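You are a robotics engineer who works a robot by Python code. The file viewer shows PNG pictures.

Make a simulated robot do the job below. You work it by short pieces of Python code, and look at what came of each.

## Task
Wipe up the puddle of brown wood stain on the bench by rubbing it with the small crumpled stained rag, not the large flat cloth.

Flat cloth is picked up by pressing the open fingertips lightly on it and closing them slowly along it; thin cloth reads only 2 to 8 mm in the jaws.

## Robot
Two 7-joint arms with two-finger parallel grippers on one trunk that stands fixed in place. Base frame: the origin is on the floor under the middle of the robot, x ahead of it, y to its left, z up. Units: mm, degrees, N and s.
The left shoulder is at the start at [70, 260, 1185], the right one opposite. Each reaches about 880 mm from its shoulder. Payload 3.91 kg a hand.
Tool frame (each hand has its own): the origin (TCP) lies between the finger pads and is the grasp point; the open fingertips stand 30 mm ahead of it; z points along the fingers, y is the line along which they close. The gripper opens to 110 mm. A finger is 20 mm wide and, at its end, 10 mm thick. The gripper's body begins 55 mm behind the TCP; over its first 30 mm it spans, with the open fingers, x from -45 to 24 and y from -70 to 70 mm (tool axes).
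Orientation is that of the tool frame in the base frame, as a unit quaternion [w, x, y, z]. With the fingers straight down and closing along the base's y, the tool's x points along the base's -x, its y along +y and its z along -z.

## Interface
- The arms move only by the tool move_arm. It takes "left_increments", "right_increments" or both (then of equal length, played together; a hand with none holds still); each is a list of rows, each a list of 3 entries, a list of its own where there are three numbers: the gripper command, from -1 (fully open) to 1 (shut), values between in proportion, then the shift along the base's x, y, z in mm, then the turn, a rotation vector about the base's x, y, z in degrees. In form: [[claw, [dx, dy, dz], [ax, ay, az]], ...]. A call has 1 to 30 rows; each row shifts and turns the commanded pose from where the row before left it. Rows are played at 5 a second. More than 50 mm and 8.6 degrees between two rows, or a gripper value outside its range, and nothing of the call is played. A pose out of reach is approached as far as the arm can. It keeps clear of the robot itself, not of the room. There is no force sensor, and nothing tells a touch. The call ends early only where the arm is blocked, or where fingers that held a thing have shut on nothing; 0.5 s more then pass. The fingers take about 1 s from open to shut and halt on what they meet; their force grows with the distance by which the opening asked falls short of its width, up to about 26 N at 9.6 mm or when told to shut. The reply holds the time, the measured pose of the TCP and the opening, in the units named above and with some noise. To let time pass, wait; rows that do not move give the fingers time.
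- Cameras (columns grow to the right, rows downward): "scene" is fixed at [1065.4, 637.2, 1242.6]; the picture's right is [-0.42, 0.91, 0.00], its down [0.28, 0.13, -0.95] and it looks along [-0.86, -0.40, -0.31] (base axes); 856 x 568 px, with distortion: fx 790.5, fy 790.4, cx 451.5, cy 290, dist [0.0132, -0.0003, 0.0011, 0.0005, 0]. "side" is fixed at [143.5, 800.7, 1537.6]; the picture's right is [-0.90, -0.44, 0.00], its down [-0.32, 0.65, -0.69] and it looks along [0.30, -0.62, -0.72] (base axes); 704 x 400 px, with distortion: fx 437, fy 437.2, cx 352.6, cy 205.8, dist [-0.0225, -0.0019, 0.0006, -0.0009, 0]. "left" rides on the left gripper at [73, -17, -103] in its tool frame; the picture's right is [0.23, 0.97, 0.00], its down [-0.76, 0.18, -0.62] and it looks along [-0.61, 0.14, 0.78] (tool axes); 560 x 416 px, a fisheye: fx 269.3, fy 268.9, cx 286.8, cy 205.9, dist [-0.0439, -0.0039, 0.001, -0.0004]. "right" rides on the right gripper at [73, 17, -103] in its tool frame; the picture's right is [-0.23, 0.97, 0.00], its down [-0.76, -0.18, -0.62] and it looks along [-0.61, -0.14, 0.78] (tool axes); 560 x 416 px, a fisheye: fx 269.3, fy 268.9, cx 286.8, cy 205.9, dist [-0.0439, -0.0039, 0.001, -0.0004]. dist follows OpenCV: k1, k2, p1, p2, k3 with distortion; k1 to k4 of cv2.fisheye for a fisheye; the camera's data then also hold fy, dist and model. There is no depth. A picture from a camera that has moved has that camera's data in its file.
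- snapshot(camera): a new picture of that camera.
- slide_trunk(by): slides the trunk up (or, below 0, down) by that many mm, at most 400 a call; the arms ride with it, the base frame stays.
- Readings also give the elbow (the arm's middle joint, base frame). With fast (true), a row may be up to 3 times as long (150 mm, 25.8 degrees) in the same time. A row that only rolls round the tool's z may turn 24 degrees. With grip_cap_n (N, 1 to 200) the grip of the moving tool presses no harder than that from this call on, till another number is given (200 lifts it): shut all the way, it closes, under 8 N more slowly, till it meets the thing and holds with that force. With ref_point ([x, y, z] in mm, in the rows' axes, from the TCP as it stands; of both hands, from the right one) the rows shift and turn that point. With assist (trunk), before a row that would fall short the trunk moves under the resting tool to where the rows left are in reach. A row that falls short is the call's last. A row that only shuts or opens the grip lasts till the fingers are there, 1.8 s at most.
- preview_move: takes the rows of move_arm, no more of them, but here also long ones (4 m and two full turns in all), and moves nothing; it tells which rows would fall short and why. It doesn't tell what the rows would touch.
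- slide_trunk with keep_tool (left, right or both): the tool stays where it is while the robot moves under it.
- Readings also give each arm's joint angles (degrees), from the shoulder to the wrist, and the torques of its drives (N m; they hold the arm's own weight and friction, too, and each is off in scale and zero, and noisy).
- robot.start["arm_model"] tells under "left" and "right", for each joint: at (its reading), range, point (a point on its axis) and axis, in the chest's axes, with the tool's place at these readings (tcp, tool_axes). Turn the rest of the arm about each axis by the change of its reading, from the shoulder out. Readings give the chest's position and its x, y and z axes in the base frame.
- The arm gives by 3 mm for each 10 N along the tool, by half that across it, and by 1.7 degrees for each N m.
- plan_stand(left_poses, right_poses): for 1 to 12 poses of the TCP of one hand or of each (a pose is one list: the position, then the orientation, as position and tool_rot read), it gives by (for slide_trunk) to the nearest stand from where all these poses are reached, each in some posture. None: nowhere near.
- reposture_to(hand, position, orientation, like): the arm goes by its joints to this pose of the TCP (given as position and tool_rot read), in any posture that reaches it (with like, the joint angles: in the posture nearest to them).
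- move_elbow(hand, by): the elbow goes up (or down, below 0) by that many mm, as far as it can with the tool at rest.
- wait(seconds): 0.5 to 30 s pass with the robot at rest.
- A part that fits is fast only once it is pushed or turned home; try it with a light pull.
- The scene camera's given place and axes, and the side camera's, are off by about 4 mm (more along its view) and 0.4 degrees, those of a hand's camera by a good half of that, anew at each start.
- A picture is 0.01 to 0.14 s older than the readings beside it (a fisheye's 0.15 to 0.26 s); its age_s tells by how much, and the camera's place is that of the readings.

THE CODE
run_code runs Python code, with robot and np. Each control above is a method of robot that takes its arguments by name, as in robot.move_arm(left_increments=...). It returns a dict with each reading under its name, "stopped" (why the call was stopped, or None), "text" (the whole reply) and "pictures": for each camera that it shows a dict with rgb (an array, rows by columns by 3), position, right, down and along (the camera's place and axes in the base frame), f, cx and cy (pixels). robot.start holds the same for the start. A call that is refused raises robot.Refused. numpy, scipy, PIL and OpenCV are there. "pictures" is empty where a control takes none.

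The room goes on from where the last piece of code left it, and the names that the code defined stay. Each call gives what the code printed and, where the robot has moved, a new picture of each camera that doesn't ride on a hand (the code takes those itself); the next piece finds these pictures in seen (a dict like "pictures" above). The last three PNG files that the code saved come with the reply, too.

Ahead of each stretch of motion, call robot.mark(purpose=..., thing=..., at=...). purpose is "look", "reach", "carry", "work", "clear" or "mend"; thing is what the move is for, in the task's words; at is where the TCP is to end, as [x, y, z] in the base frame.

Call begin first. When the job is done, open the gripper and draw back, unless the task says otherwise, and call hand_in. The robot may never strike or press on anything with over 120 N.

Request:
begin()

```text
The code runs in /workdir/runs/start0.
time_s: 0.0
left_position: [434.3, 460.3, 1166.3]
left_tool_rot: [-0.001, -0.001, 1.0, 0.0]
left_grip_width: 110.0
left_joint angles: [-18.3, 137.2, 22.6, 105.6, -72.4, 41.2, 129.7]
left_joint torques: [13.68, 10.85, 5.5, -4.28, -0.05, -0.22, 0.09]
left_elbow: [188.5, 509.5, 1447.1]
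right_position: [456.2, 36.1, 1122.7]
right_tool_rot: [0.0, -0.001, 1.0, 0.0]
right_grip_width: 110.0
right_joint angles: [129.3, -5.0, -104.9, 91.3, -70.1, 38.7, -172.0]
right_joint torques: [19.69, 5.33, 5.01, -5.46, -0.03, -0.01, 0.03]
right_elbow: [363.9, -197.0, 1413.7]
trunk travel left (down, up): [-695.0, 245.0]
chest position: [0.3, -0.6, 1185.0]
chest axes: [[1.0, 0.0004, -0.0002], [-0.0004, 1.0, -0.0002], [0.0002, 0.0002, 1.0]]
at 0 s; pictures: scene, side
```

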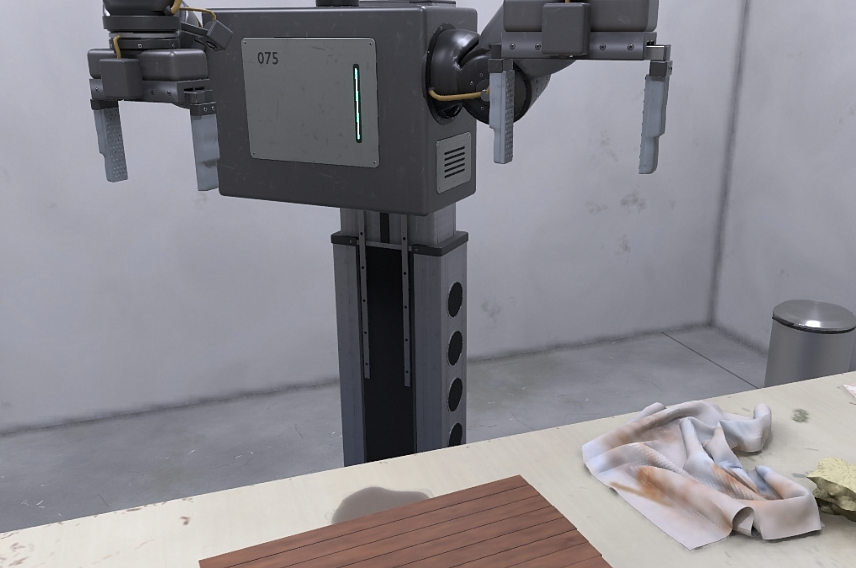

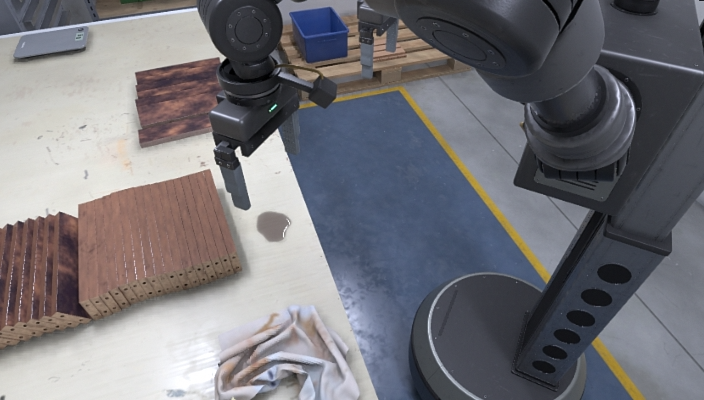

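```python
from PIL import Image
import cv2
print(robot.start.keys())
print(robot.start['text'])
P={}
for c in ['left','right','scene','side']:
    r=robot.snapshot(camera=c)
    p=r['pictures'][c]; P[c]=p
    print(c,{k:v for k,v in p.items() if k!='rgb'})
def save(p,name,s=2,box=None):
    im=Image.fromarray(p['rgb'] if isinstance(p,dict) else p)
    if box: im=im.crop(box)
    im=im.resize((int(im.width*s),int(im.height*s)),Image.LANCZOS); im.save(name)
save(P['left'],'l.png');save(P['right'],'r.png');save(P['side'],'s.png')
print(robot.start['arm_model'])
```

```text
dict_keys(['stopped', 'text', 'time_s', 'left_position', 'left_tool_rot', 'left_grip_width', 'left_joint angles', 'left_joint torques', 'left_elbow', 'right_position', 'right_tool_rot', 'right_grip_width', 'right_joint angles', 'right_joint torques', 'right_elbow', 'trunk travel left (down, up)', 'chest position', 'chest axes', 'pictures', 'arm_model'])
time_s: 0.0
left_position: [434.3, 460.3, 1166.3]
left_tool_rot: [-0.001, -0.001, 1.0, 0.0]
left_grip_width: 110.0
left_joint angles: [-18.3, 137.2, 22.6, 105.6, -72.4, 41.2, 129.7]
left_joint torques: [13.68, 10.85, 5.5, -4.28, -0.05, -0.22, 0.09]
left_elbow: [188.5, 509.5, 1447.1]
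right_position: [456.2, 36.1, 1122.7]
right_tool_rot: [0.0, -0.001, 1.0, 0.0]
right_grip_width: 110.0
right_joint angles: [129.3, -5.0, -104.9, 91.3, -70.1, 38.7, -172.0]
right_joint torques: [19.69, 5.33, 5.01, -5.46, -0.03, -0.01, 0.03]
right_elbow: [363.9, -197.0, 1413.7]
trunk travel left (down, up): [-695.0, 245.0]
chest position: [0.3, -0.6, 1185.0]
chest axes: [[1.0, 0.0004, -0.0002], [-0.0004, 1.0, -0.0002], [0.0002, 0.0002, 1.0]]
left {'position': array([ 361.1,  443. , 1269.4]), 'right': array([-0.2292,  0.9733, -0.    ]), 'down': array([0.7613, 0.1792, 0.6232]), 'along': array([ 0.6066,  0.1428, -0.782 ]), 'f': 269.3, 'cx': 286.8, 'cy': 205.9, 'fy': 268.9, 'dist': array([-0.0439, -0.0039,  0.001 , -0.0004]), 'model': 'fisheye', 'age_s': 0.202}
right {'position': array([ 382.5,   51.8, 1225.3]), 'right': array([ 2.260e-01,  9.741e-01, -6.000e-04]), 'down': array([ 0.7617, -0.1764,  0.6234]), 'along': array([ 0.6072, -0.1413, -0.7819]), 'f': 269.3, 'cx': 286.8, 'cy': 205.9, 'fy': 268.9, 'dist': array([-0.0439, -0.0039,  0.001 , -0.0004]), 'model': 'fisheye', 'age_s': 0.176}
scene {'position': array([1065.4,  637.2, 1242.6]), 'right': array([-0.4159,  0.9094,  0.    ]), 'down': array([ 0.2809,  0.1285, -0.9511]), 'along': array([-0.8649, -0.3955, -0.3089]), 'f': 790.5, 'cx': 451.5, 'cy': 290.0, 'fy': 790.4, 'dist': array([ 0.0132, -0.0003,  0.0011,  0.0005,  0.    ]), 'model': 'radial', 'age_s': 0.037}
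side {'position': array([ 143.5,  800.7, 1537.6]), 'right': array([-0.8966, -0.4428,  0.    ]), 'down': array([-0.321 ,  0.65  , -0.6889]), 'along': array([ 0.305 , -0.6177, -0.7249]), 'f': 437.0, 'cx': 352.6, 'cy': 205.8, 'fy': 437.2, 'dist': array([-0.0225, -0.0019,  0.0006, -0.0009,  0.    ]), 'model': 'radial', 'age_s': 0.092}
{'left': {'at': [-18.31, 137.16, 22.63, 105.6, -72.41, 41.25, 129.67], 'range': [[-66.0, 170.0], [-23.0, 147.0], [-147.0, 147.0], [2.0, 144.0], [-84.0, 84.0], [-115.0, 115.0], [-172.0, 172.0]], 'point': [[69.8, 187.5, 0.1], [69.8, 259.9, 0.1], [96.0, 337.0, 79.2], [186.7, 508.3, 262.4], [401.4, 420.8, 230.1], [434.0, 460.2, 171.8], [434.0, 460.2, 116.8]], 'axis': [[0.0, -1.0, -0.0002], [0.9494, 0.0001, -0.3139], [-0.2302, -0.6797, -0.6964], [0.1684, 0.677, -0.7165], [-0.4796, -0.5788, -0.6596], [-0.77, 0.638, 0.0], [-0.0002, -0.0003, 1.0]], 'slides': [False, False, False, False, False, False, False], 'tcp': [434.1, 460.2, -18.2], 'tool_axes': [[-1.0, -0.0005, -0.0002], [-0.0005, 1.0, 0.0003], [0.0002, 0.0003, -1.0]]}, 'right': {'at': [129.26, -5.04, -104.89, 91.26, -70.08, 38.65, -172.04], 'range': [[-66.0, 170.0], [-23.0, 147.0], [-147.0, 147.0], [2.0, 144.0], [-84.0, 84.0], [-115.0, 115.0], [-172.0, 172.0]], 'point': [[69.8, -188.1, 0.0], [69.8, -260.4, 0.0], [157.4, -250.5, 71.6], [364.7, -197.4, 230.8], [407.2, 28.9, 188.4], [455.2, 35.6, 127.8], [455.2, 35.6, 72.8]], 'axis': [[0.0, -1.0, -0.0002], [0.6329, 0.0002, -0.7742], [0.7712, 0.0876, 0.6305], [-0.6291, 0.2559, 0.734], [0.7732, 0.1089, 0.6248], [-0.1392, 0.9903, -0.0003], [0.0003, -0.0003, -1.0]], 'slides': [False, False, False, False, False, False, False], 'tcp': [455.2, 35.6, -62.2], 'tool_axes': [[-1.0, -0.0006, -0.0003], [-0.0006, 1.0, -0.0003], [0.0003, -0.0003, -1.0]]}}
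at 0 s; pictures: l.png, r.png, s.png
```

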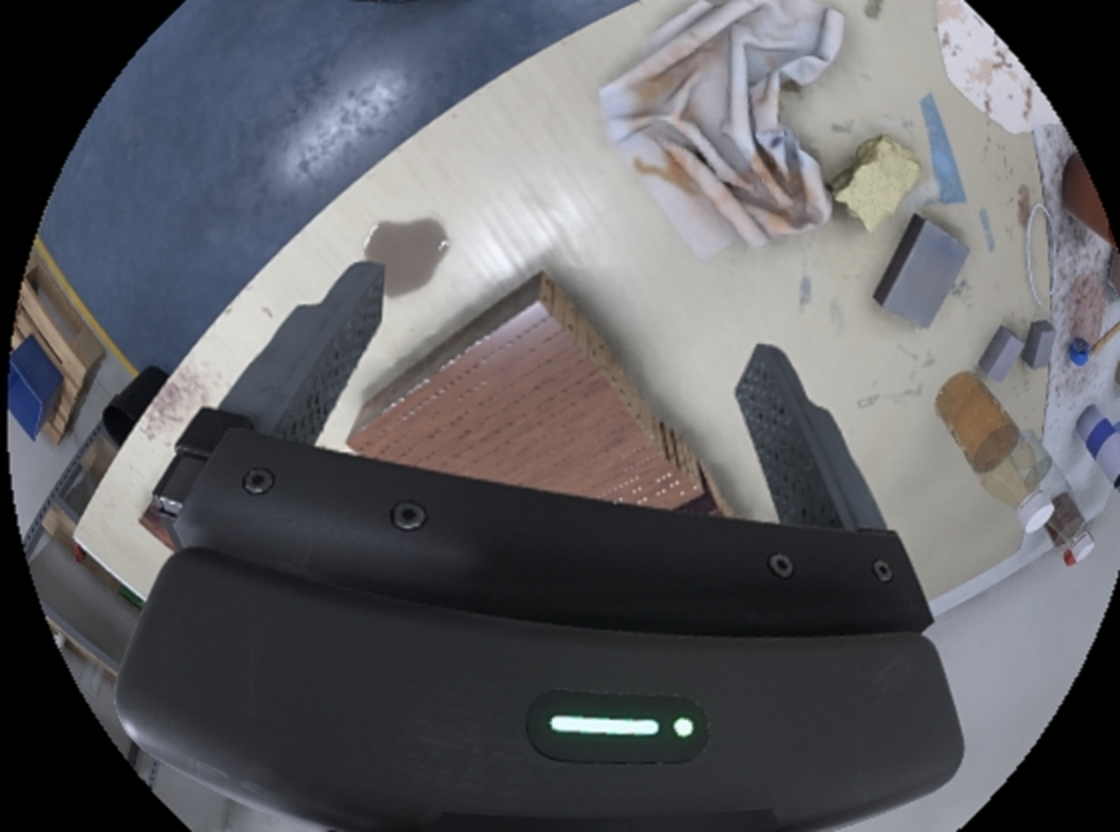

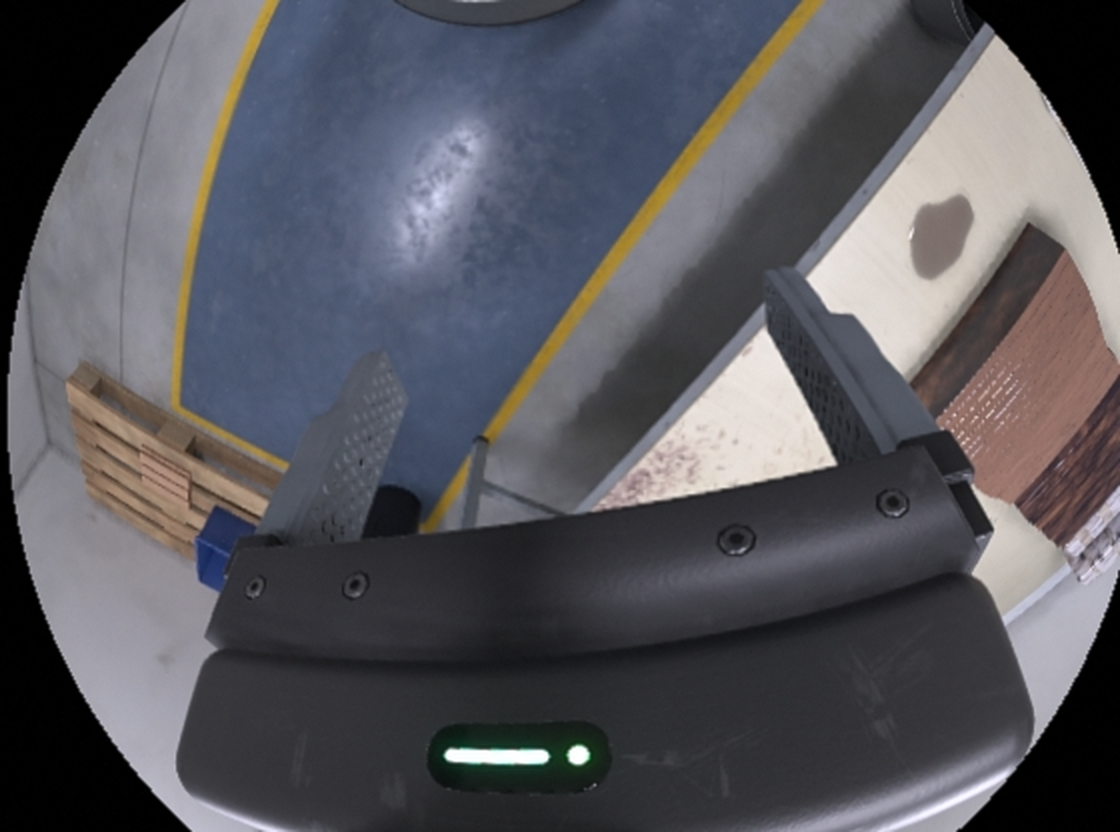

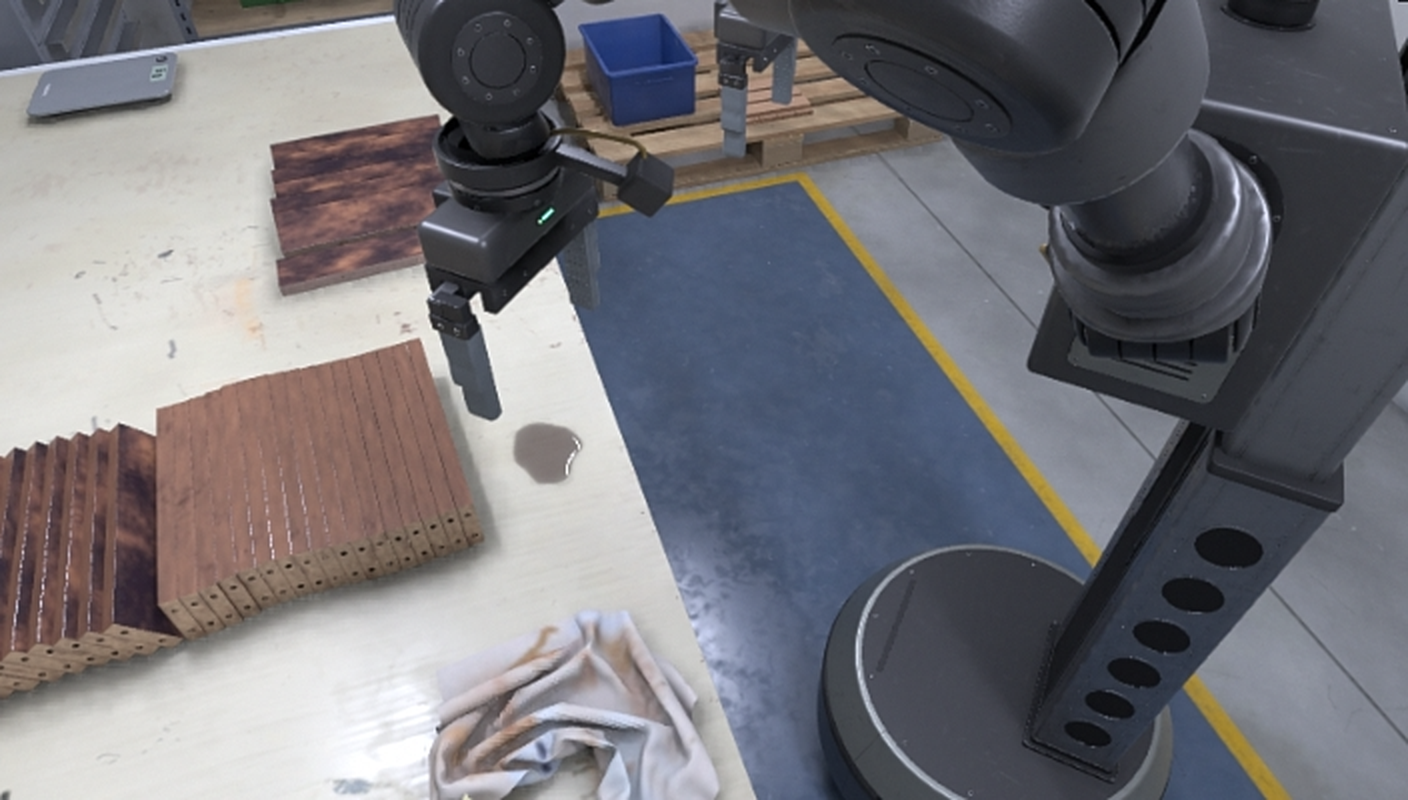

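```python
save(P['left'],'l.png',5,(290,0,560,230));save(P['scene'],'r.png',4.5,(556,350,856,568));save(P['side'],'s.png',5,(150,170,400,400))
```

```text
at 0 s; pictures: l.png, r.png, s.png
```

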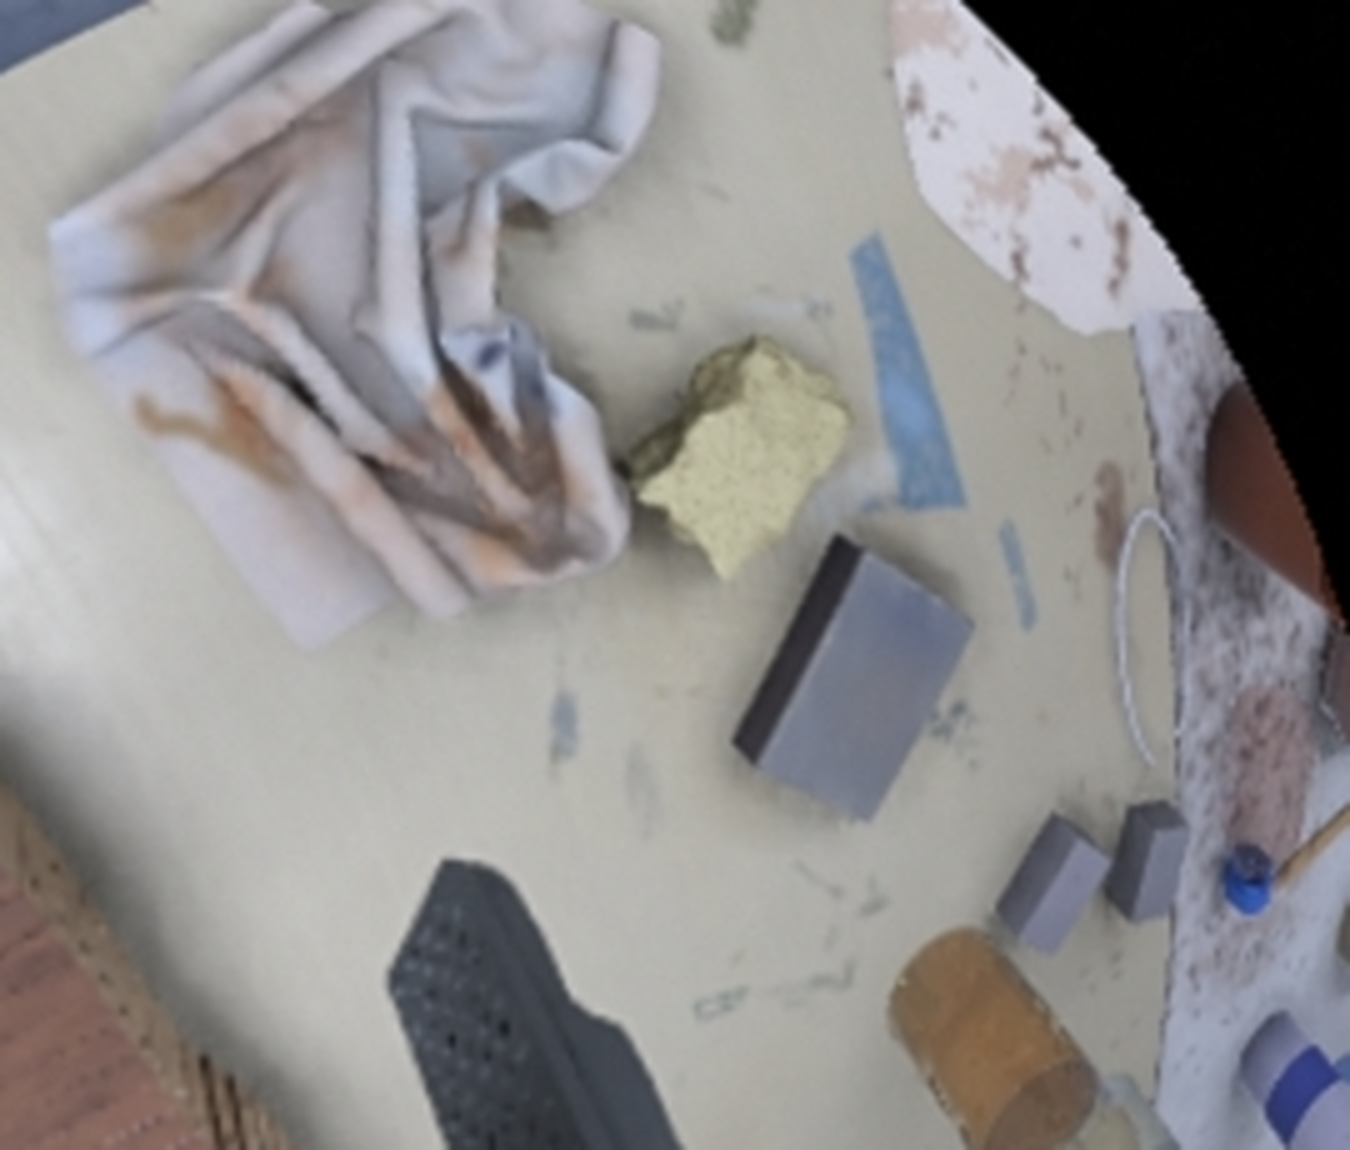

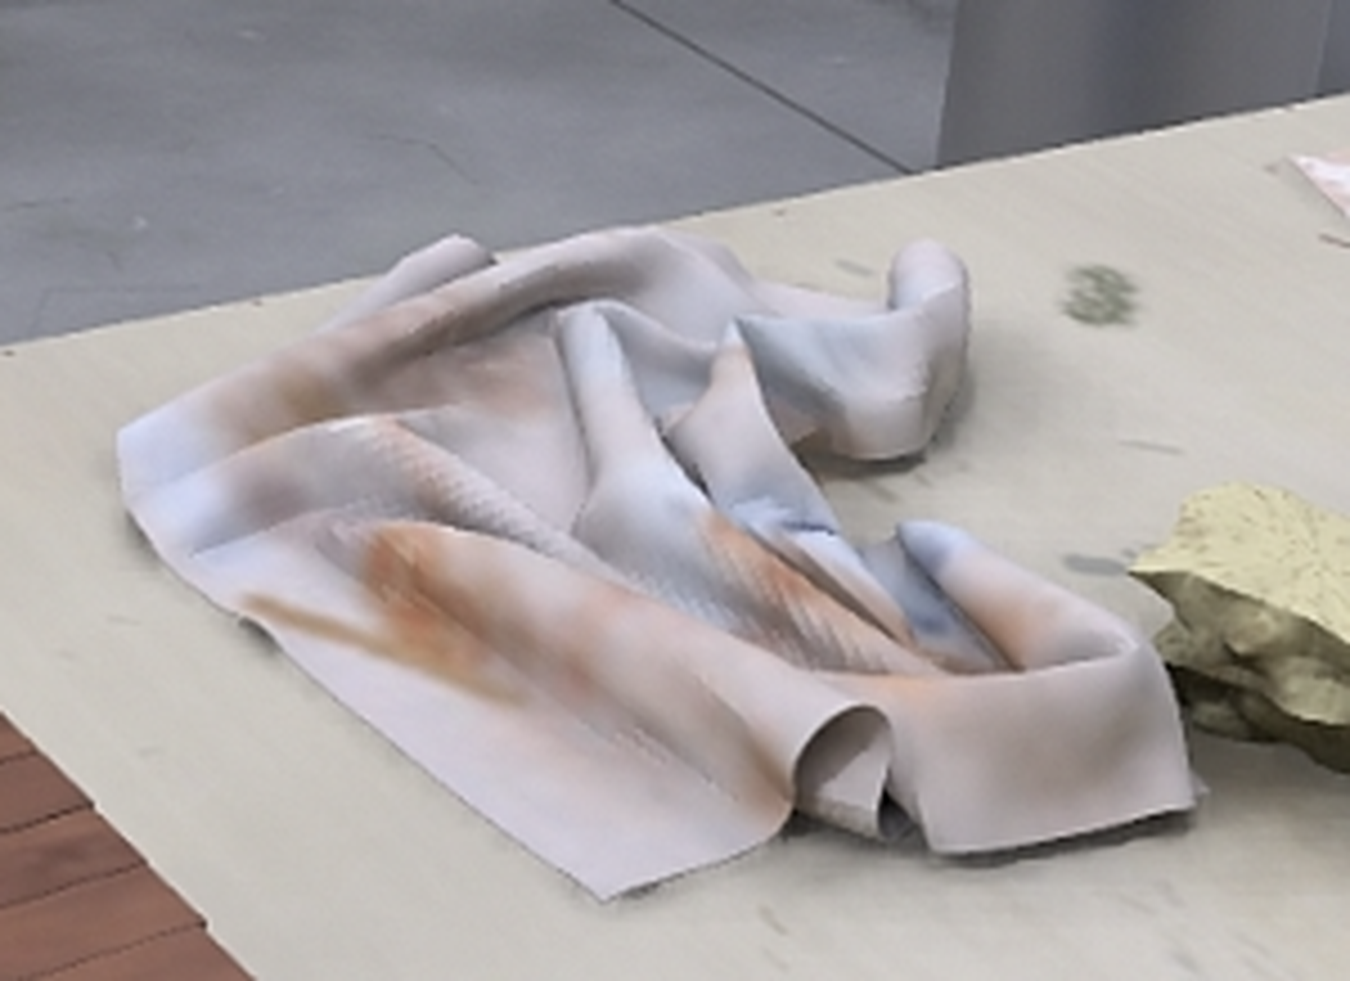

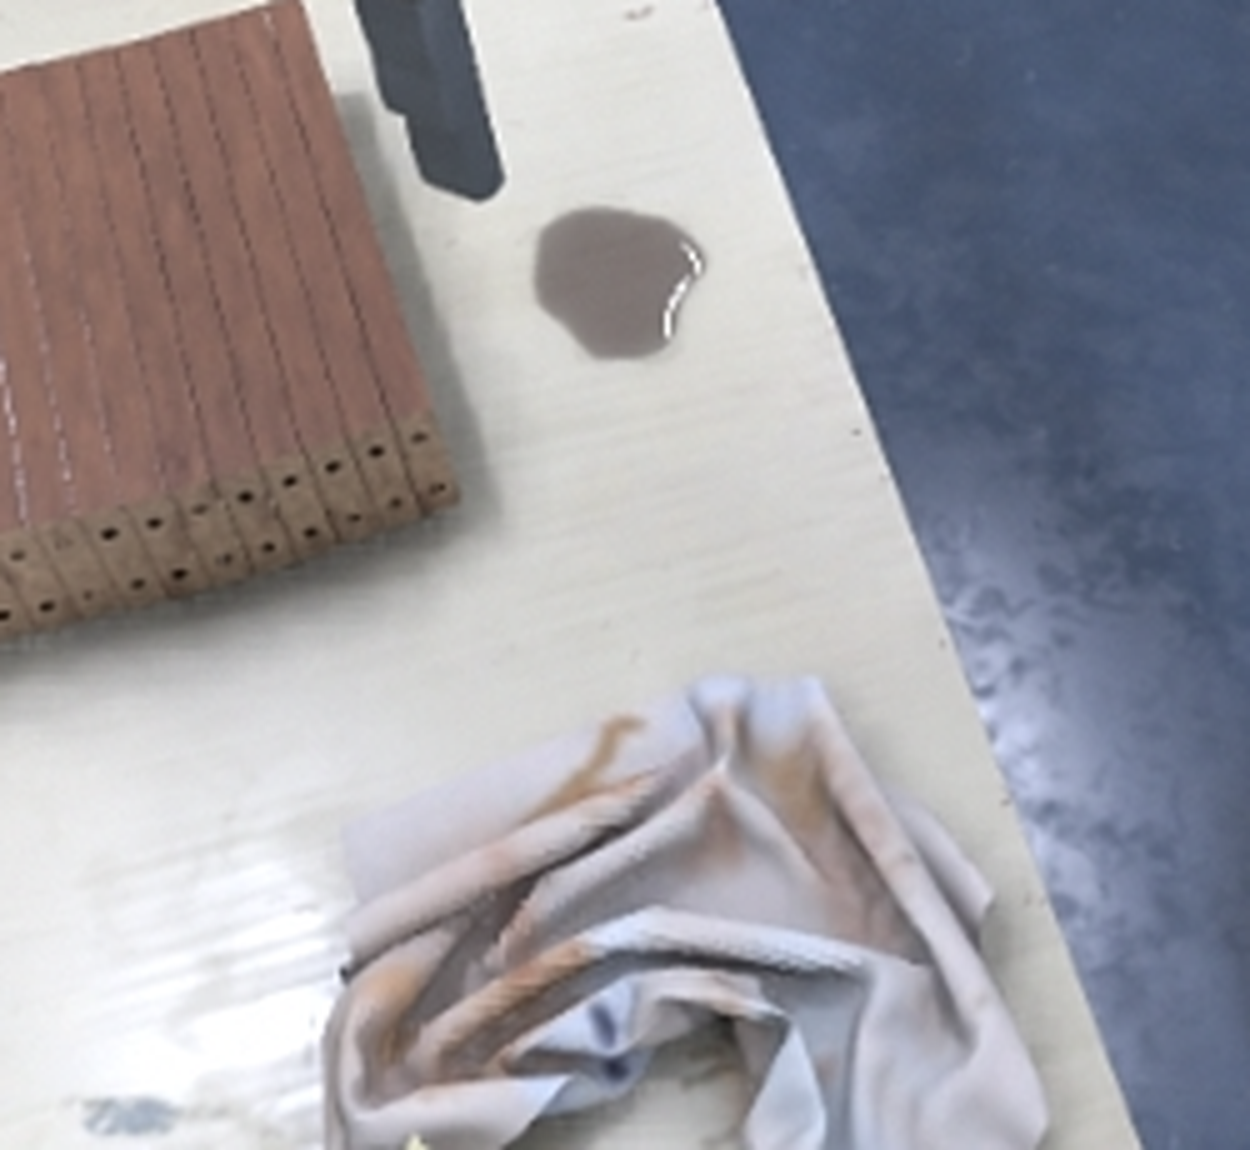

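```python
def KD(p): return np.array([[p['f'],0,p['cx']],[0,p['fy'],p['cy']],[0,0,1.]]),np.array(p['dist'],float)
def Rm(p): return np.array([p['right'],p['down'],p['along']],float)
def ray(p,uv):
    K,D=KD(p); a=np.array(uv,float).reshape(-1,1,2)
    n=(cv2.fisheye.undistortPoints(a,K,D) if p['model']=='fisheye' else cv2.undistortPoints(a,K,D)).reshape(-1,2)
    d=np.c_[n,np.ones(len(n))]@Rm(p); d/=np.linalg.norm(d,axis=1)[:,None]
    return d[0] if np.ndim(uv)==1 else d
def proj(p,X):
    K,D=KD(p); Xc=(np.array(X,float).reshape(-1,3)-p['position'])@Rm(p).T
    if p['model']=='fisheye':
        r=np.hypot(Xc[:,0],Xc[:,1])+1e-9; t=np.arctan2(r,Xc[:,2]); td=t*(1+D[0]*t**2+D[1]*t**4+D[2]*t**6+D[3]*t**8)
        return np.c_[K[0,0]*td*Xc[:,0]/r+K[0,2],K[1,1]*td*Xc[:,1]/r+K[1,2]]
    return cv2.projectPoints(Xc,np.zeros(3),np.zeros(3),K,D)[0].reshape(-1,2)
def tri(obs):
    A=np.zeros((3,3));b=np.zeros(3);L=[]
    for p,uv in obs:
        d=ray(p,uv);M=np.eye(3)-np.outer(d,d);A+=M;b+=M@p['position'];L.append((M,p['position']))
    X=np.linalg.solve(A,b); return X.round(1),[round(float(np.linalg.norm(M@(X-o))),1) for M,o in L]
def onz(p,uv,z):
    d=ray(p,uv); return (p['position']+d*(z-p['position'][2])/d[2]).round(1)
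L=lambda x,y:(P['left'],(290+(x+.5)/5-.5,(y+.5)/5-.5))
SC=lambda x,y:(P['scene'],(556+(x+.5)/4.5-.5,350+(y+.5)/4.5-.5))
SD=lambda x,y:(P['side'],(150+(x+.5)/5-.5,170+(y+.5)/5-.5))
print('rag corner',tri([L(312,650),SC(607,900),SD(343,825)]))
print('streak end',tri([L(143,405),SC(245,600),SD(637,722)]))
print('green spot',tri([L(733,15),SC(1100,295)]))
print('grey spot',tri([L(655,320),SC(1095,565)]))
print('grey spot2',tri([L(564,725),SD(130,1115)]))
print('puddle',tri([(P['left'],(203,128)),(P['right'],(470,118)),SD(615,282)]))
print('ridge A',tri([L(232,297),SC(385,422),SD(720,768)]))
print('ridge B',tri([L(400,95),SC(592,305),SD(865,950)]))
print('ridge C',tri([L(490,185),SC(735,320),SD(785,1012)]))
print('edge',tri([L(50,228),SC(120,432),SD(815,680)]))
print('board top corner',tri([(P['left'],(271,151)),(P['scene'],(519,475)),SD(430,405),(P['right'],(532,124))]))
print('board bottom corner',tri([(P['left'],(271.5,135)),SD(461,497),(P['right'],(514,111))]))
print('board top corner2',tri([(P['left'],(174,220)),(P['scene'],(199,560)),SD(298,0)]))
```

```text
rag corner (array([500.4, 587.8, 853.2]), [1.9, 0.8, 1.6])
streak end (array([433.2, 508.7, 853.9]), [1.4, 2.5, 2.1])
green spot (array([221.7, 656.6, 856.2]), [1.1, 1.1])
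grey spot (array([344.2, 662.1, 853.5]), [1.3, 1.3])
grey spot2 (array([500.7, 694. , 848.6]), [1.8, 1.8])
puddle (array([556.3, 339.2, 847.2]), [2.1, 0.6, 1.5])
ridge A (array([389.1, 522.6, 876.4]), [1.5, 1.0, 1.3])
ridge B (array([312.9, 553.7, 874.7]), [4.8, 0.5, 4.5])
ridge C (array([326.7, 584.8, 882.8]), [1.9, 1.1, 1.6])
edge (array([384.1, 468. , 857.5]), [1.6, 1.6, 2.5])
board top corner (array([545.1, 459.7, 910.5]), [2.7, 2.2, 2.1, 1.3])
board bottom corner (array([544.5, 459.4, 852.6]), [1.9, 2.5, 0.6])
board top corner2 (array([730.8, 303.4, 908.3]), [4.2, 3.7, 3.2])
at 0 s; pictures: none, as the robot has not moved
```

```python
def ortho(p,z,x0=150,x1=800,y0=150,y1=850,s=1.6,grid=50):
    # picture: up = +x, left = +y
    xs=np.arange(x1,x0,-1/s); ys=np.arange(y1,y0,-1/s)
    Y,X=np.meshgrid(ys,xs); W=np.stack([X,Y,np.full_like(X,z)],-1).reshape(-1,3)
    uv=proj(p,W).reshape(X.shape+(2,)).astype(np.float32)
    im=cv2.remap(p['rgb'],uv[...,0],uv[...,1],cv2.INTER_CUBIC)
    if grid:
        ov=im.copy()
        for x in range(int(np.ceil(x0/grid)*grid),x1+1,grid):
            r=int((x1-x)*s); cv2.line(ov,(0,r),(im.shape[1],r),(0,200,255),1); cv2.putText(im,str(x),(2,r-2),0,.45,(255,0,0),1);cv2.putText(ov,str(x),(2,r-2),0,.45,(255,0,0),1)
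        for y in range(int(np.ceil(y0/grid)*grid),y1+1,grid):
            c=int((y1-y)*s); cv2.line(ov,(c,0),(c,im.shape[0]),(0,200,255),1); cv2.putText(im,str(y),(c+2,12),0,.45,(255,0,0),1);cv2.putText(ov,str(y),(c+2,12),0,.45,(255,0,0),1)
        im=cv2.addWeighted(im,.7,ov,.3,0)
    return im
Image.fromarray(ortho(P['left'],851)).save('l.png')
Image.fromarray(ortho(P['side'],851)).save('s.png')
Image.fromarray(ortho(P['right'],851)).save('r.png')
```

```text
at 0 s; pictures: l.png, s.png, r.png
```

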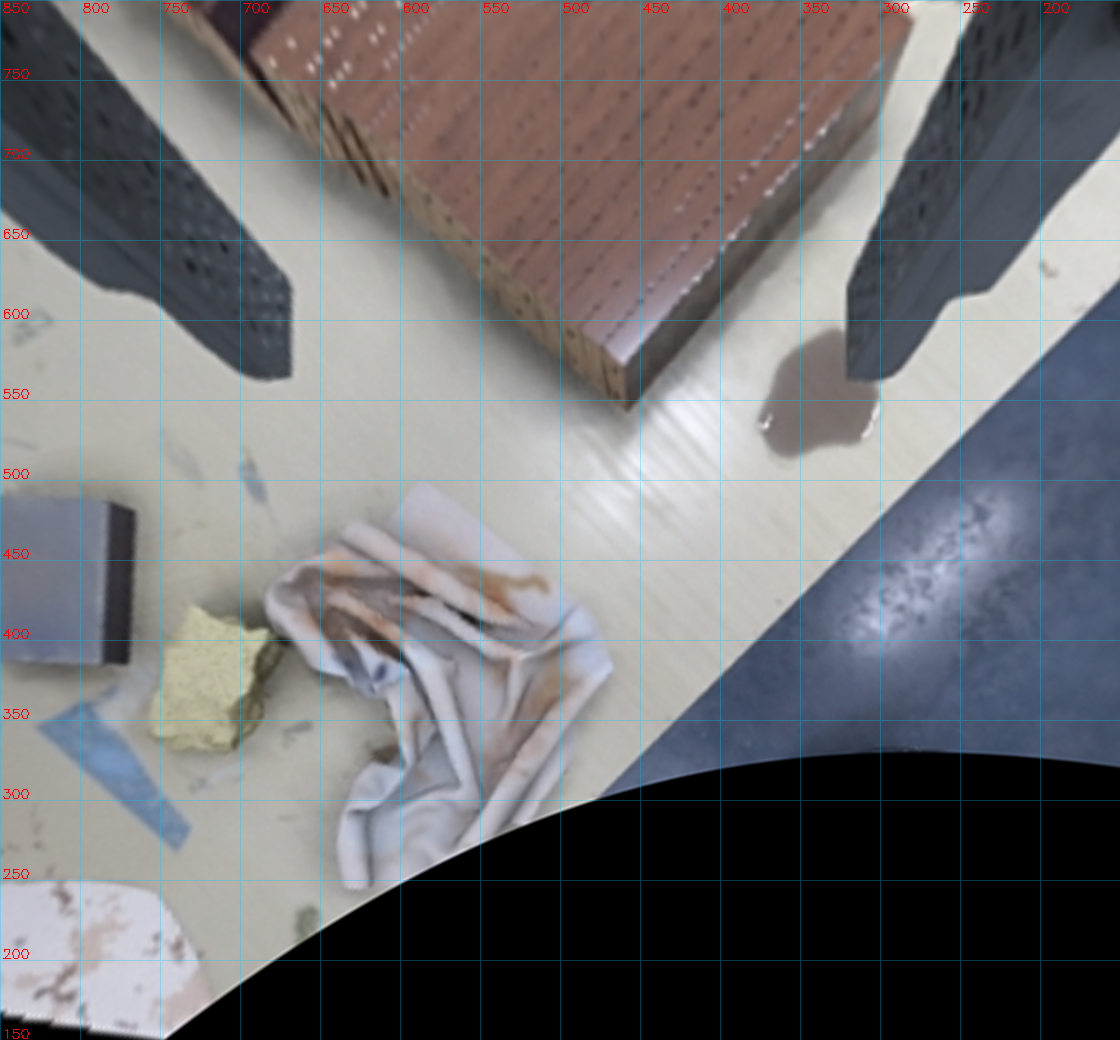

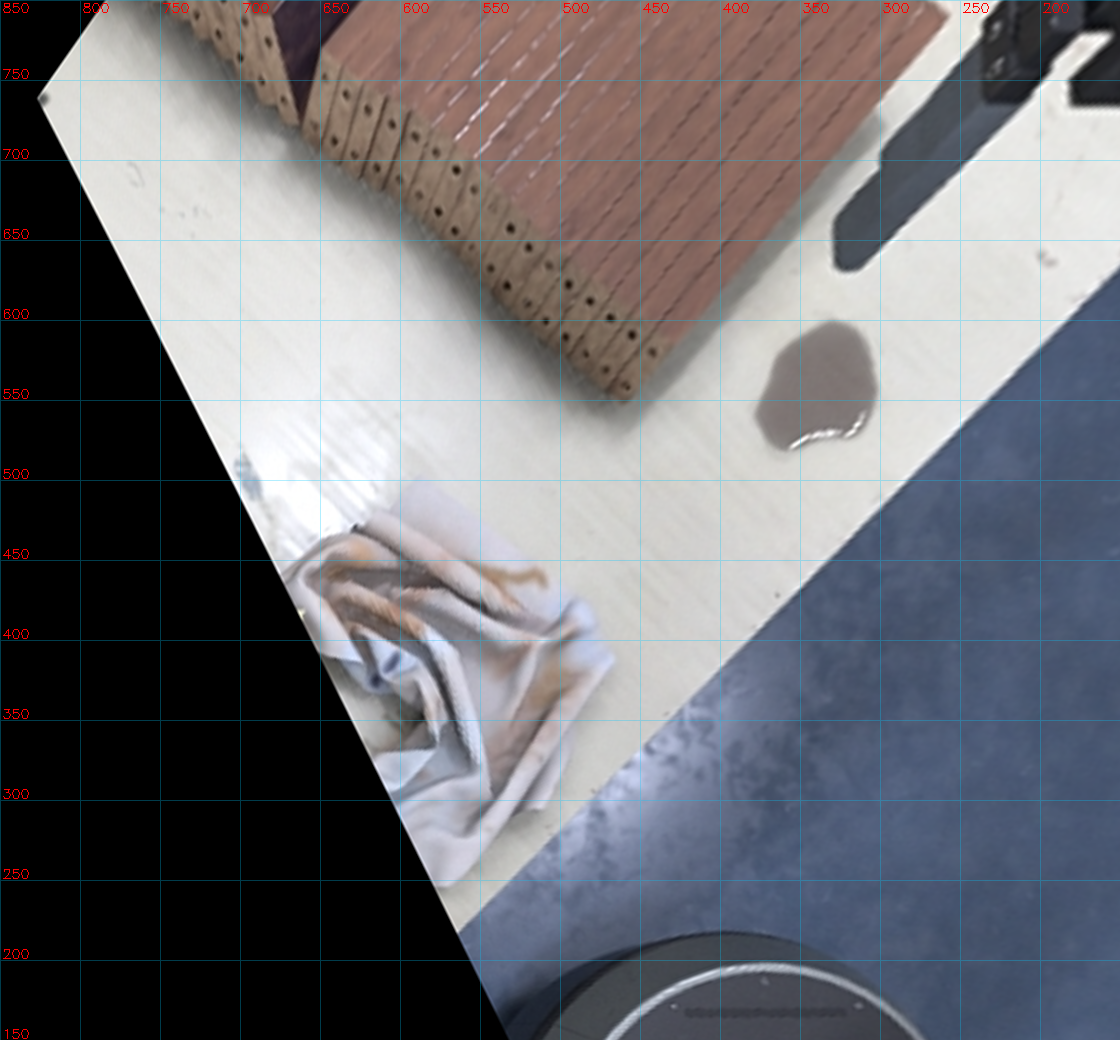

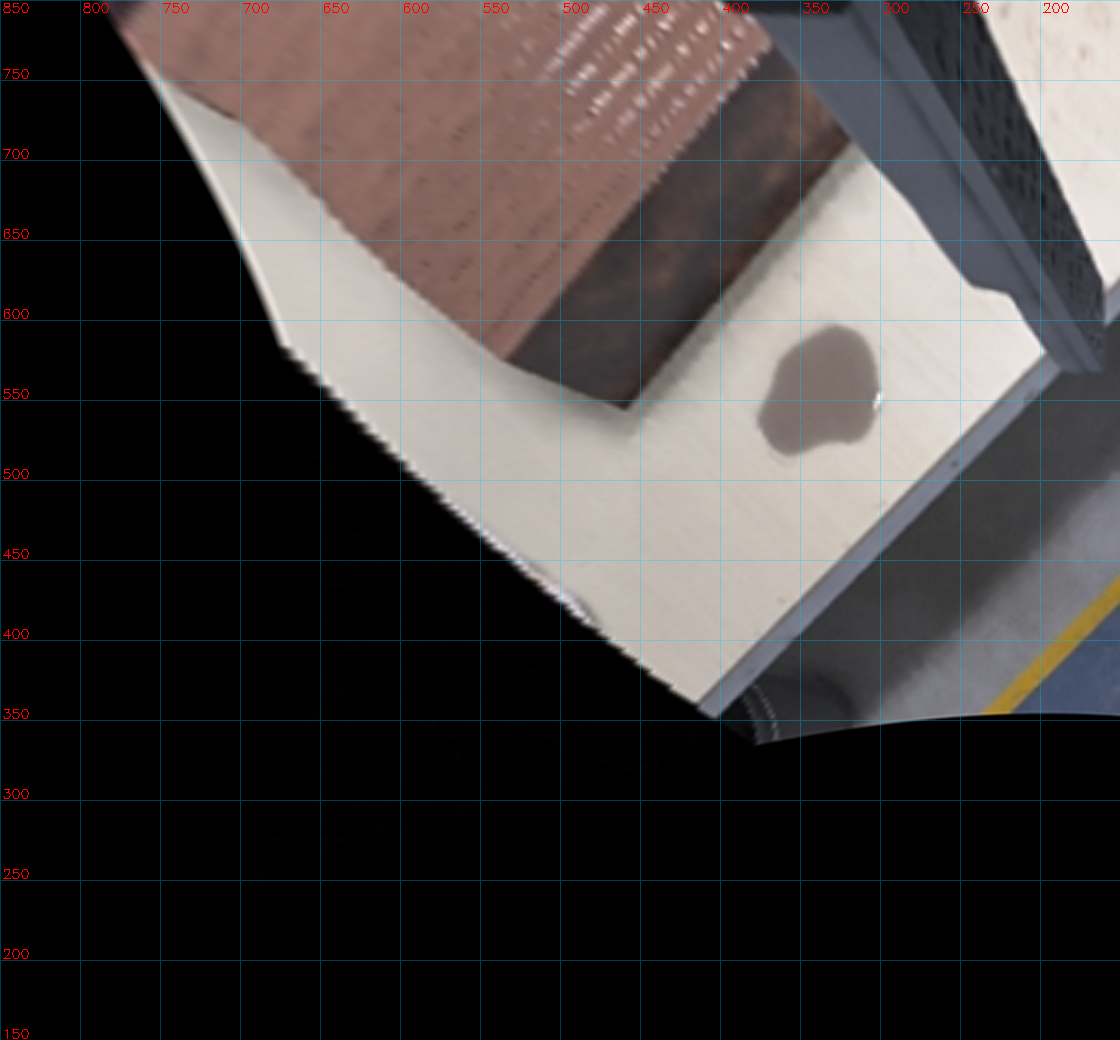

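```python
for yaw in (25,35,45):
    r=robot.preview_move(left_increments=[[-1,[-46,102,-176],[0,0,yaw]],[-1,[0,0,-108],[0,0,0]],[1,[0,0,180],[0,0,0]],[1,[120,-170,0],[0,0,0]],[1,[50,-55,-178],[0,0,0]],[1,[60,-55,0],[0,0,0]]])
    print(yaw,r['text'])
print(r.keys())
```

```text
25 left hand would fall short: row 5, 6 (row 5: joint 1, 2, 7 at its end (1 is at the shoulder); short by 23.0 mm and 0.0 degrees; another posture of the arm reaches the last pose; with assist the robot looks for a place from which the rows are in reach)
35 left hand would fall short: row 4, 5, 6 (row 4: joint 5, 7 at its end (1 is at the shoulder); short by 9.0 mm and 0.0 degrees; another posture of the arm reaches the last pose; with assist the robot looks for a place from which the rows are in reach)
45 left hand would fall short: row 4, 5, 6 (row 4: joint 5, 7 at its end (1 is at the shoulder); short by 120.0 mm and 0.0 degrees; another posture of the arm reaches the last pose; with assist the robot looks for a place from which the rows are in reach)
dict_keys(['stopped', 'text', 'left hand would fall short', 'pictures'])
at 0 s; pictures: scene, side
```

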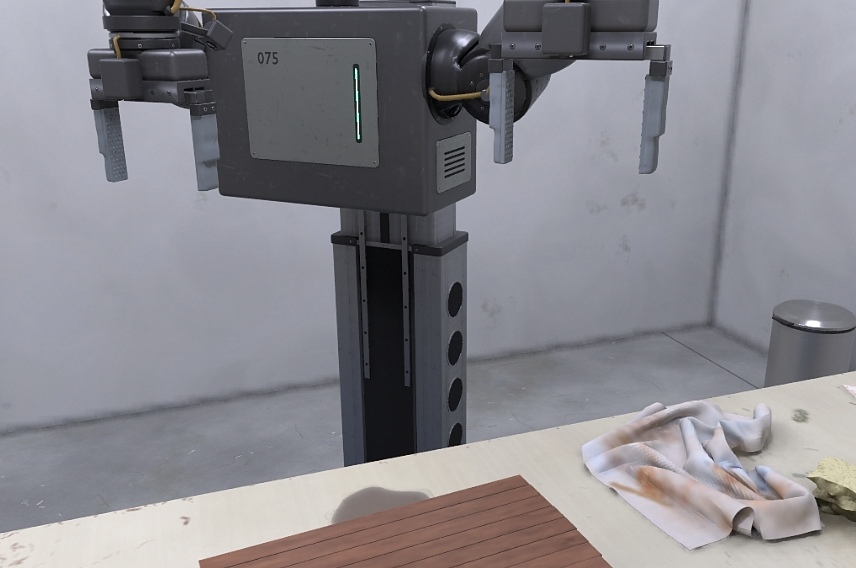

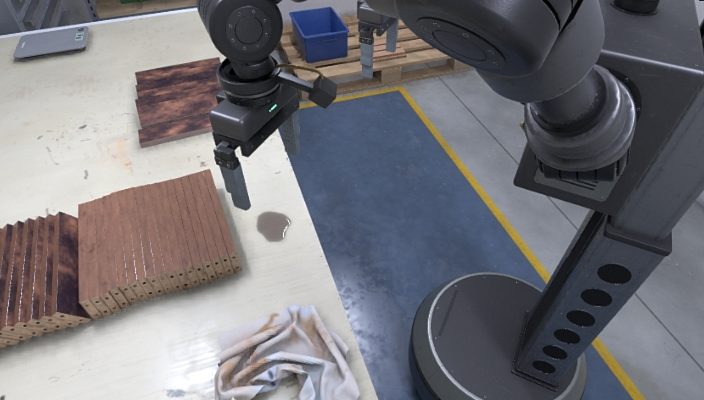

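```python
for yaw,yaw2 in ((25,10),(20,0),(0,0),(10,10),(20,-20),(20,-40),(-135,-130)):
    r=robot.preview_move(left_increments=[[-1,[-46,102,-176],[0,0,yaw]],[-1,[0,0,-108],[0,0,0]],[1,[0,0,180],[0,0,0]],[1,[120,-170,0],[0,0,yaw2-yaw]],[1,[50,-55,-178],[0,0,0]],[1,[70,-65,0],[0,0,0]],[1,[-30,-30,0],[0,0,0]],[1,[-130,120,0],[0,0,0]]])
    print(yaw,yaw2,r['text'])
from scipy.spatial.transform import Rotation as Ro
from scipy.optimize import least_squares
AM=robot.start['arm_model']['left']
def fk(q,full=False):
    T=np.eye(4);J=[]
    for i in range(7):
        a=np.array(AM['axis'][i]);p=np.array(AM['point'][i])
        J.append((T[:3,:3]@a,T[:3,:3]@p+T[:3,3]))
        R=Ro.from_rotvec(a*np.radians(q[i]-AM['at'][i])).as_matrix();M=np.eye(4);M[:3,:3]=R;M[:3,3]=p-R@p;T=T@M
    x=T[:3,:3]@AM['tcp']+T[:3,3];R=T[:3,:3]@np.array(AM['tool_axes']).T
    return (x,R,J) if full else (x,R)
R0=np.diag([-1.,1,-1])
rng=np.array(AM['range'])
def ik(x,yaw,q0,cz=1185):
    Rt=Ro.from_euler('z',yaw,degrees=True).as_matrix()@R0
    def f(q):
        p,R=fk(q);return np.r_[p+[0,0,cz]-x,Ro.from_matrix(R@Rt.T).as_rotvec()*300,(q-q0)*.02]
    s=least_squares(f,np.clip(q0,rng[:,0]+1,rng[:,1]-1),bounds=(rng[:,0],rng[:,1]));return s.x.round(0),round(float(np.linalg.norm(s.fun[:6])),1)
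for x in ([388,562,882],[555,338,882],[620,270,882]):
    for yaw in (20,0,-20,-40): print(x,yaw,ik(np.array(x),yaw,np.array(AM['at'])))
```

```text
25 10 left hand would fall short: row 5, 6, 7, 8 (row 5: joint 1, 2 at its end (1 is at the shoulder); short by 16.0 mm and 0.0 degrees; another posture of the arm reaches the last pose; with assist the robot looks for a place from which the rows are in reach)
20 0 left hand would fall short: row 5, 6, 7, 8 (row 5: joint 1, 2 at its end (1 is at the shoulder); short by 16.0 mm and 0.0 degrees; another posture of the arm reaches the last pose; with assist the robot looks for a place from which the rows are in reach)
0 0 left hand would fall short: row 5, 6, 7, 8 (row 5: joint 1, 2 at its end (1 is at the shoulder); short by 16.0 mm and 0.0 degrees; another posture of the arm reaches the last pose; with assist the robot looks for a place from which the rows are in reach)
10 10 left hand would fall short: row 5, 6, 7, 8 (row 5: joint 1, 2 at its end (1 is at the shoulder); short by 16.0 mm and 0.0 degrees; another posture of the arm reaches the last pose; with assist the robot looks for a place from which the rows are in reach)
20 -20 left hand would fall short: row 5, 6, 7, 8 (row 5: joint 1, 2 at its end (1 is at the shoulder); short by 16.0 mm and 0.0 degrees; another posture of the arm reaches the last pose; with assist the robot looks for a place from which the rows are in reach)
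20 -40 left hand would fall short: row 5, 6, 7, 8 (row 5: joint 1, 2 at its end (1 is at the shoulder); short by 18.0 mm and 0.0 degrees; another posture of the arm reaches the last pose; with assist the robot looks for a place from which the rows are in reach)
-135 -130 left hand would fall short: row 5, 6, 7, 8 (row 5: joint 1, 2 at its end (1 is at the shoulder); short by 16.0 mm and 0.0 degrees; another posture of the arm reaches the last pose; with assist the robot looks for a place from which the rows are in reach)
[388, 562, 882] 20 (array([-42., 113.,  12., 107., -55.,   7., 140.]), 0.0)
[388, 562, 882] 0 (array([-42., 114.,  11., 107., -53.,   8., 120.]), 0.0)
[388, 562, 882] -20 (array([-41., 115.,   9., 107., -52.,   8., 101.]), 0.0)
[388, 562, 882] -40 (array([-41., 116.,   7., 107., -50.,   9.,  81.]), 0.0)
[555, 338, 882] 20 (array([-66., 147.,  36.,  97., -46.,  15., 170.]), 12.6)
[555, 338, 882] 0 (array([-66., 147.,  36.,  97., -46.,  15., 150.]), 12.6)
[555, 338, 882] -20 (array([-66., 147.,  36.,  97., -46.,  15., 130.]), 12.6)
[555, 338, 882] -40 (array([-66., 147.,  36.,  97., -46.,  15., 110.]), 12.6)
[620, 270, 882] 20 (array([-66., 147.,  42.,  96., -46.,  14., 172.]), 76.4)
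[620, 270, 882] 0 (array([-66., 147.,  42.,  96., -46.,  14., 152.]), 76.4)
[620, 270, 882] -20 (array([-66., 147.,  42.,  96., -46.,  14., 132.]), 76.4)
[620, 270, 882] -40 (array([-66., 147.,  42.,  96., -46.,  14., 112.]), 76.4)
at 0 s; pictures: scene, side
```

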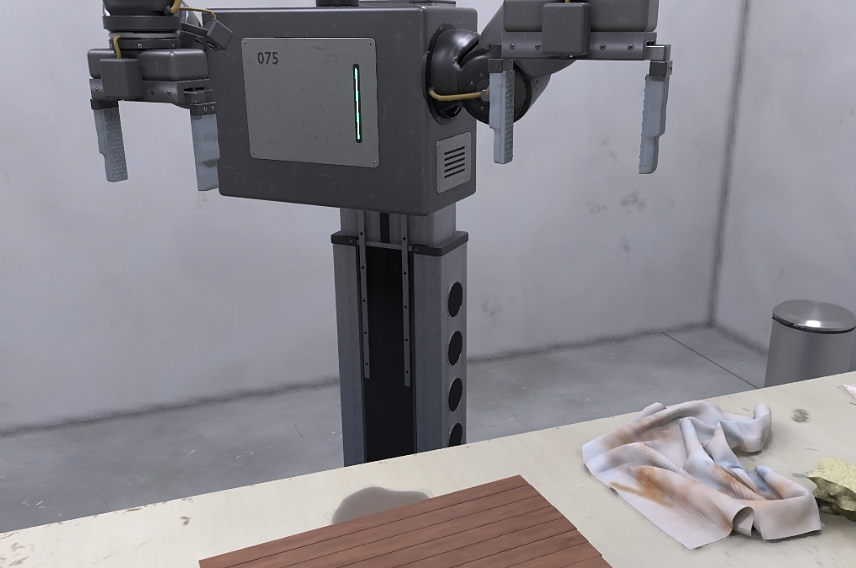

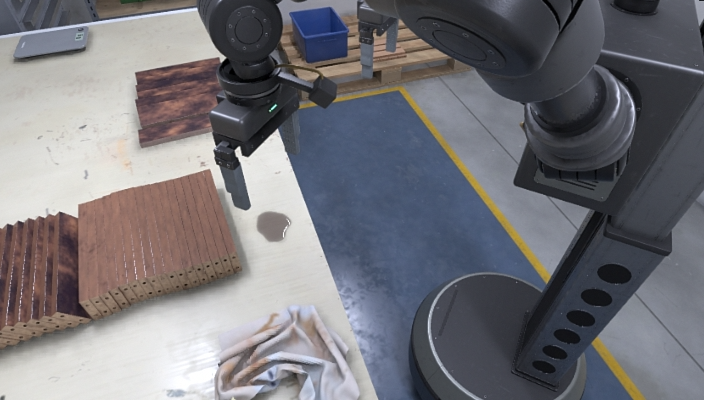

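```python
def ikm(x,yaw,q0,cz):
    Rt=Ro.from_euler('z',yaw,degrees=True).as_matrix()@R0
    def f(q):
        p,R=fk(q);m=np.minimum(q-rng[:,0],rng[:,1]-q)
        return np.r_[p+[0,0,cz]-x,Ro.from_matrix(R@Rt.T).as_rotvec()*300,(q-q0)*.01,np.maximum(0,20-m)*.08]
    s=least_squares(f,np.clip(q0,rng[:,0]+1,rng[:,1]-1),bounds=(rng[:,0],rng[:,1]));return s.x.round(0),round(float(np.linalg.norm(s.fun[:6])),1),(fk(s.x,True)[2][3][1]+[0,0,cz]).round()
for cz in (1065,1005,950):
  for x in ([388,562,882],[500,400,1080],[555,338,882],[600,250,882]):
    for yaw in (20,0): print(cz,x,yaw,ikm(np.array(x),yaw,np.array(AM['at']),cz))
rs=np.random.RandomState(0)
for i in range(14):
    s=ikm(np.array([555,338,882]),45,rs.uniform(rng[:,0],rng[:,1]),1185)
    if s[1]<2: print(s)
```

```text
1065 [388, 562, 882] 20 (array([-20., 119.,   5., 109., -64.,  20., 140.]), 0.0, array([ 162.,  589., 1229.]))
1065 [388, 562, 882] 0 (array([-20., 119.,   4., 109., -64.,  20., 120.]), 0.0, array([ 162.,  589., 1230.]))
1065 [500, 400, 1080] 20 (array([-29., 147.,  34.,  92., -76.,  47., 149.]), 0.1, array([ 251.,  451., 1338.]))
1065 [500, 400, 1080] 0 (array([-29., 147.,  34.,  92., -76.,  47., 129.]), 0.1, array([ 251.,  451., 1338.]))
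1065 [555, 338, 882] 20 (array([-59., 145.,  49.,  95., -67.,  23., 165.]), 0.0, array([ 356.,  460., 1215.]))
1065 [555, 338, 882] 0 (array([-57., 146.,  47.,  95., -64.,  24., 146.]), 0.0, array([ 355.,  455., 1223.]))
1065 [600, 250, 882] 20 (array([-66., 147.,  64.,  93., -71.,  18., 169.]), 42.0, array([ 379.,  442., 1188.]))
1065 [600, 250, 882] 0 (array([-66., 147.,  64.,  93., -71.,  18., 149.]), 42.0, array([ 379.,  442., 1188.]))
1005 [388, 562, 882] 20 (array([-13., 126.,   1., 108., -64.,  28., 139.]), 0.0, array([ 151.,  566., 1214.]))
1005 [388, 562, 882] 0 (array([-13., 126.,   1., 108., -64.,  28., 119.]), 0.0, array([ 151.,  566., 1214.]))
1005 [500, 400, 1080] 20 (array([-26., 147.,  37.,  87., -84.,  49., 143.]), 21.0, array([ 234.,  450., 1289.]))
1005 [500, 400, 1080] 0 (array([-26., 147.,  37.,  87., -84.,  49., 123.]), 21.0, array([ 234.,  450., 1289.]))
1005 [555, 338, 882] 20 (array([-52., 146.,  49.,  93., -70.,  30., 163.]), 0.0, array([ 340.,  450., 1192.]))
1005 [555, 338, 882] 0 (array([-51., 147.,  46.,  94., -68.,  31., 144.]), 0.0, array([ 339.,  447., 1197.]))
1005 [600, 250, 882] 20 (array([-66., 147.,  75.,  89., -84.,  19., 165.]), 40.3, array([ 378.,  441., 1134.]))
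1005 [600, 250, 882] 0 (array([-66., 147.,  75.,  89., -84.,  19., 145.]), 40.3, array([ 378.,  441., 1134.]))
950 [388, 562, 882] 20 (array([-10., 131.,   0., 105., -67.,  36., 136.]), 0.0, array([ 142.,  544., 1191.]))
950 [388, 562, 882] 0 (array([-10., 131.,   0., 105., -67.,  36., 116.]), 0.0, array([ 142.,  544., 1191.]))
950 [500, 400, 1080] 20 (array([-21., 147.,  36.,  86., -84.,  51., 142.]), 51.7, array([ 209.,  451., 1248.]))
950 [500, 400, 1080] 0 (array([-21., 147.,  36.,  86., -84.,  51., 122.]), 51.7, array([ 209.,  451., 1248.]))
950 [555, 338, 882] 20 (array([-50., 147.,  54.,  88., -81.,  33., 157.]), 0.1, array([ 333.,  445., 1151.]))
950 [555, 338, 882] 0 (array([-50., 147.,  54.,  88., -81.,  33., 137.]), 0.1, array([ 333.,  445., 1151.]))
950 [600, 250, 882] 20 (array([-60., 147.,  73.,  89., -84.,  24., 165.]), 50.3, array([ 362.,  441., 1111.]))
950 [600, 250, 882] 0 (array([-60., 147.,  73.,  89., -84.,  24., 145.]), 50.3, array([ 362.,  441., 1111.]))
(array([ 107.,   35., -132.,   93.,  -58.,   13., -169.]), 0.0, array([ 384.,  459., 1262.]))
(array([ 107.,   36., -130.,   93.,  -59.,   12., -170.]), 0.0, array([ 383.,  462., 1257.]))
(array([ 108.,  -16.,  132.,   94.,   52.,   15., -122.]), 0.0, array([ 429.,  180., 1278.]))
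at 0 s; pictures: none, as the robot has not moved
```

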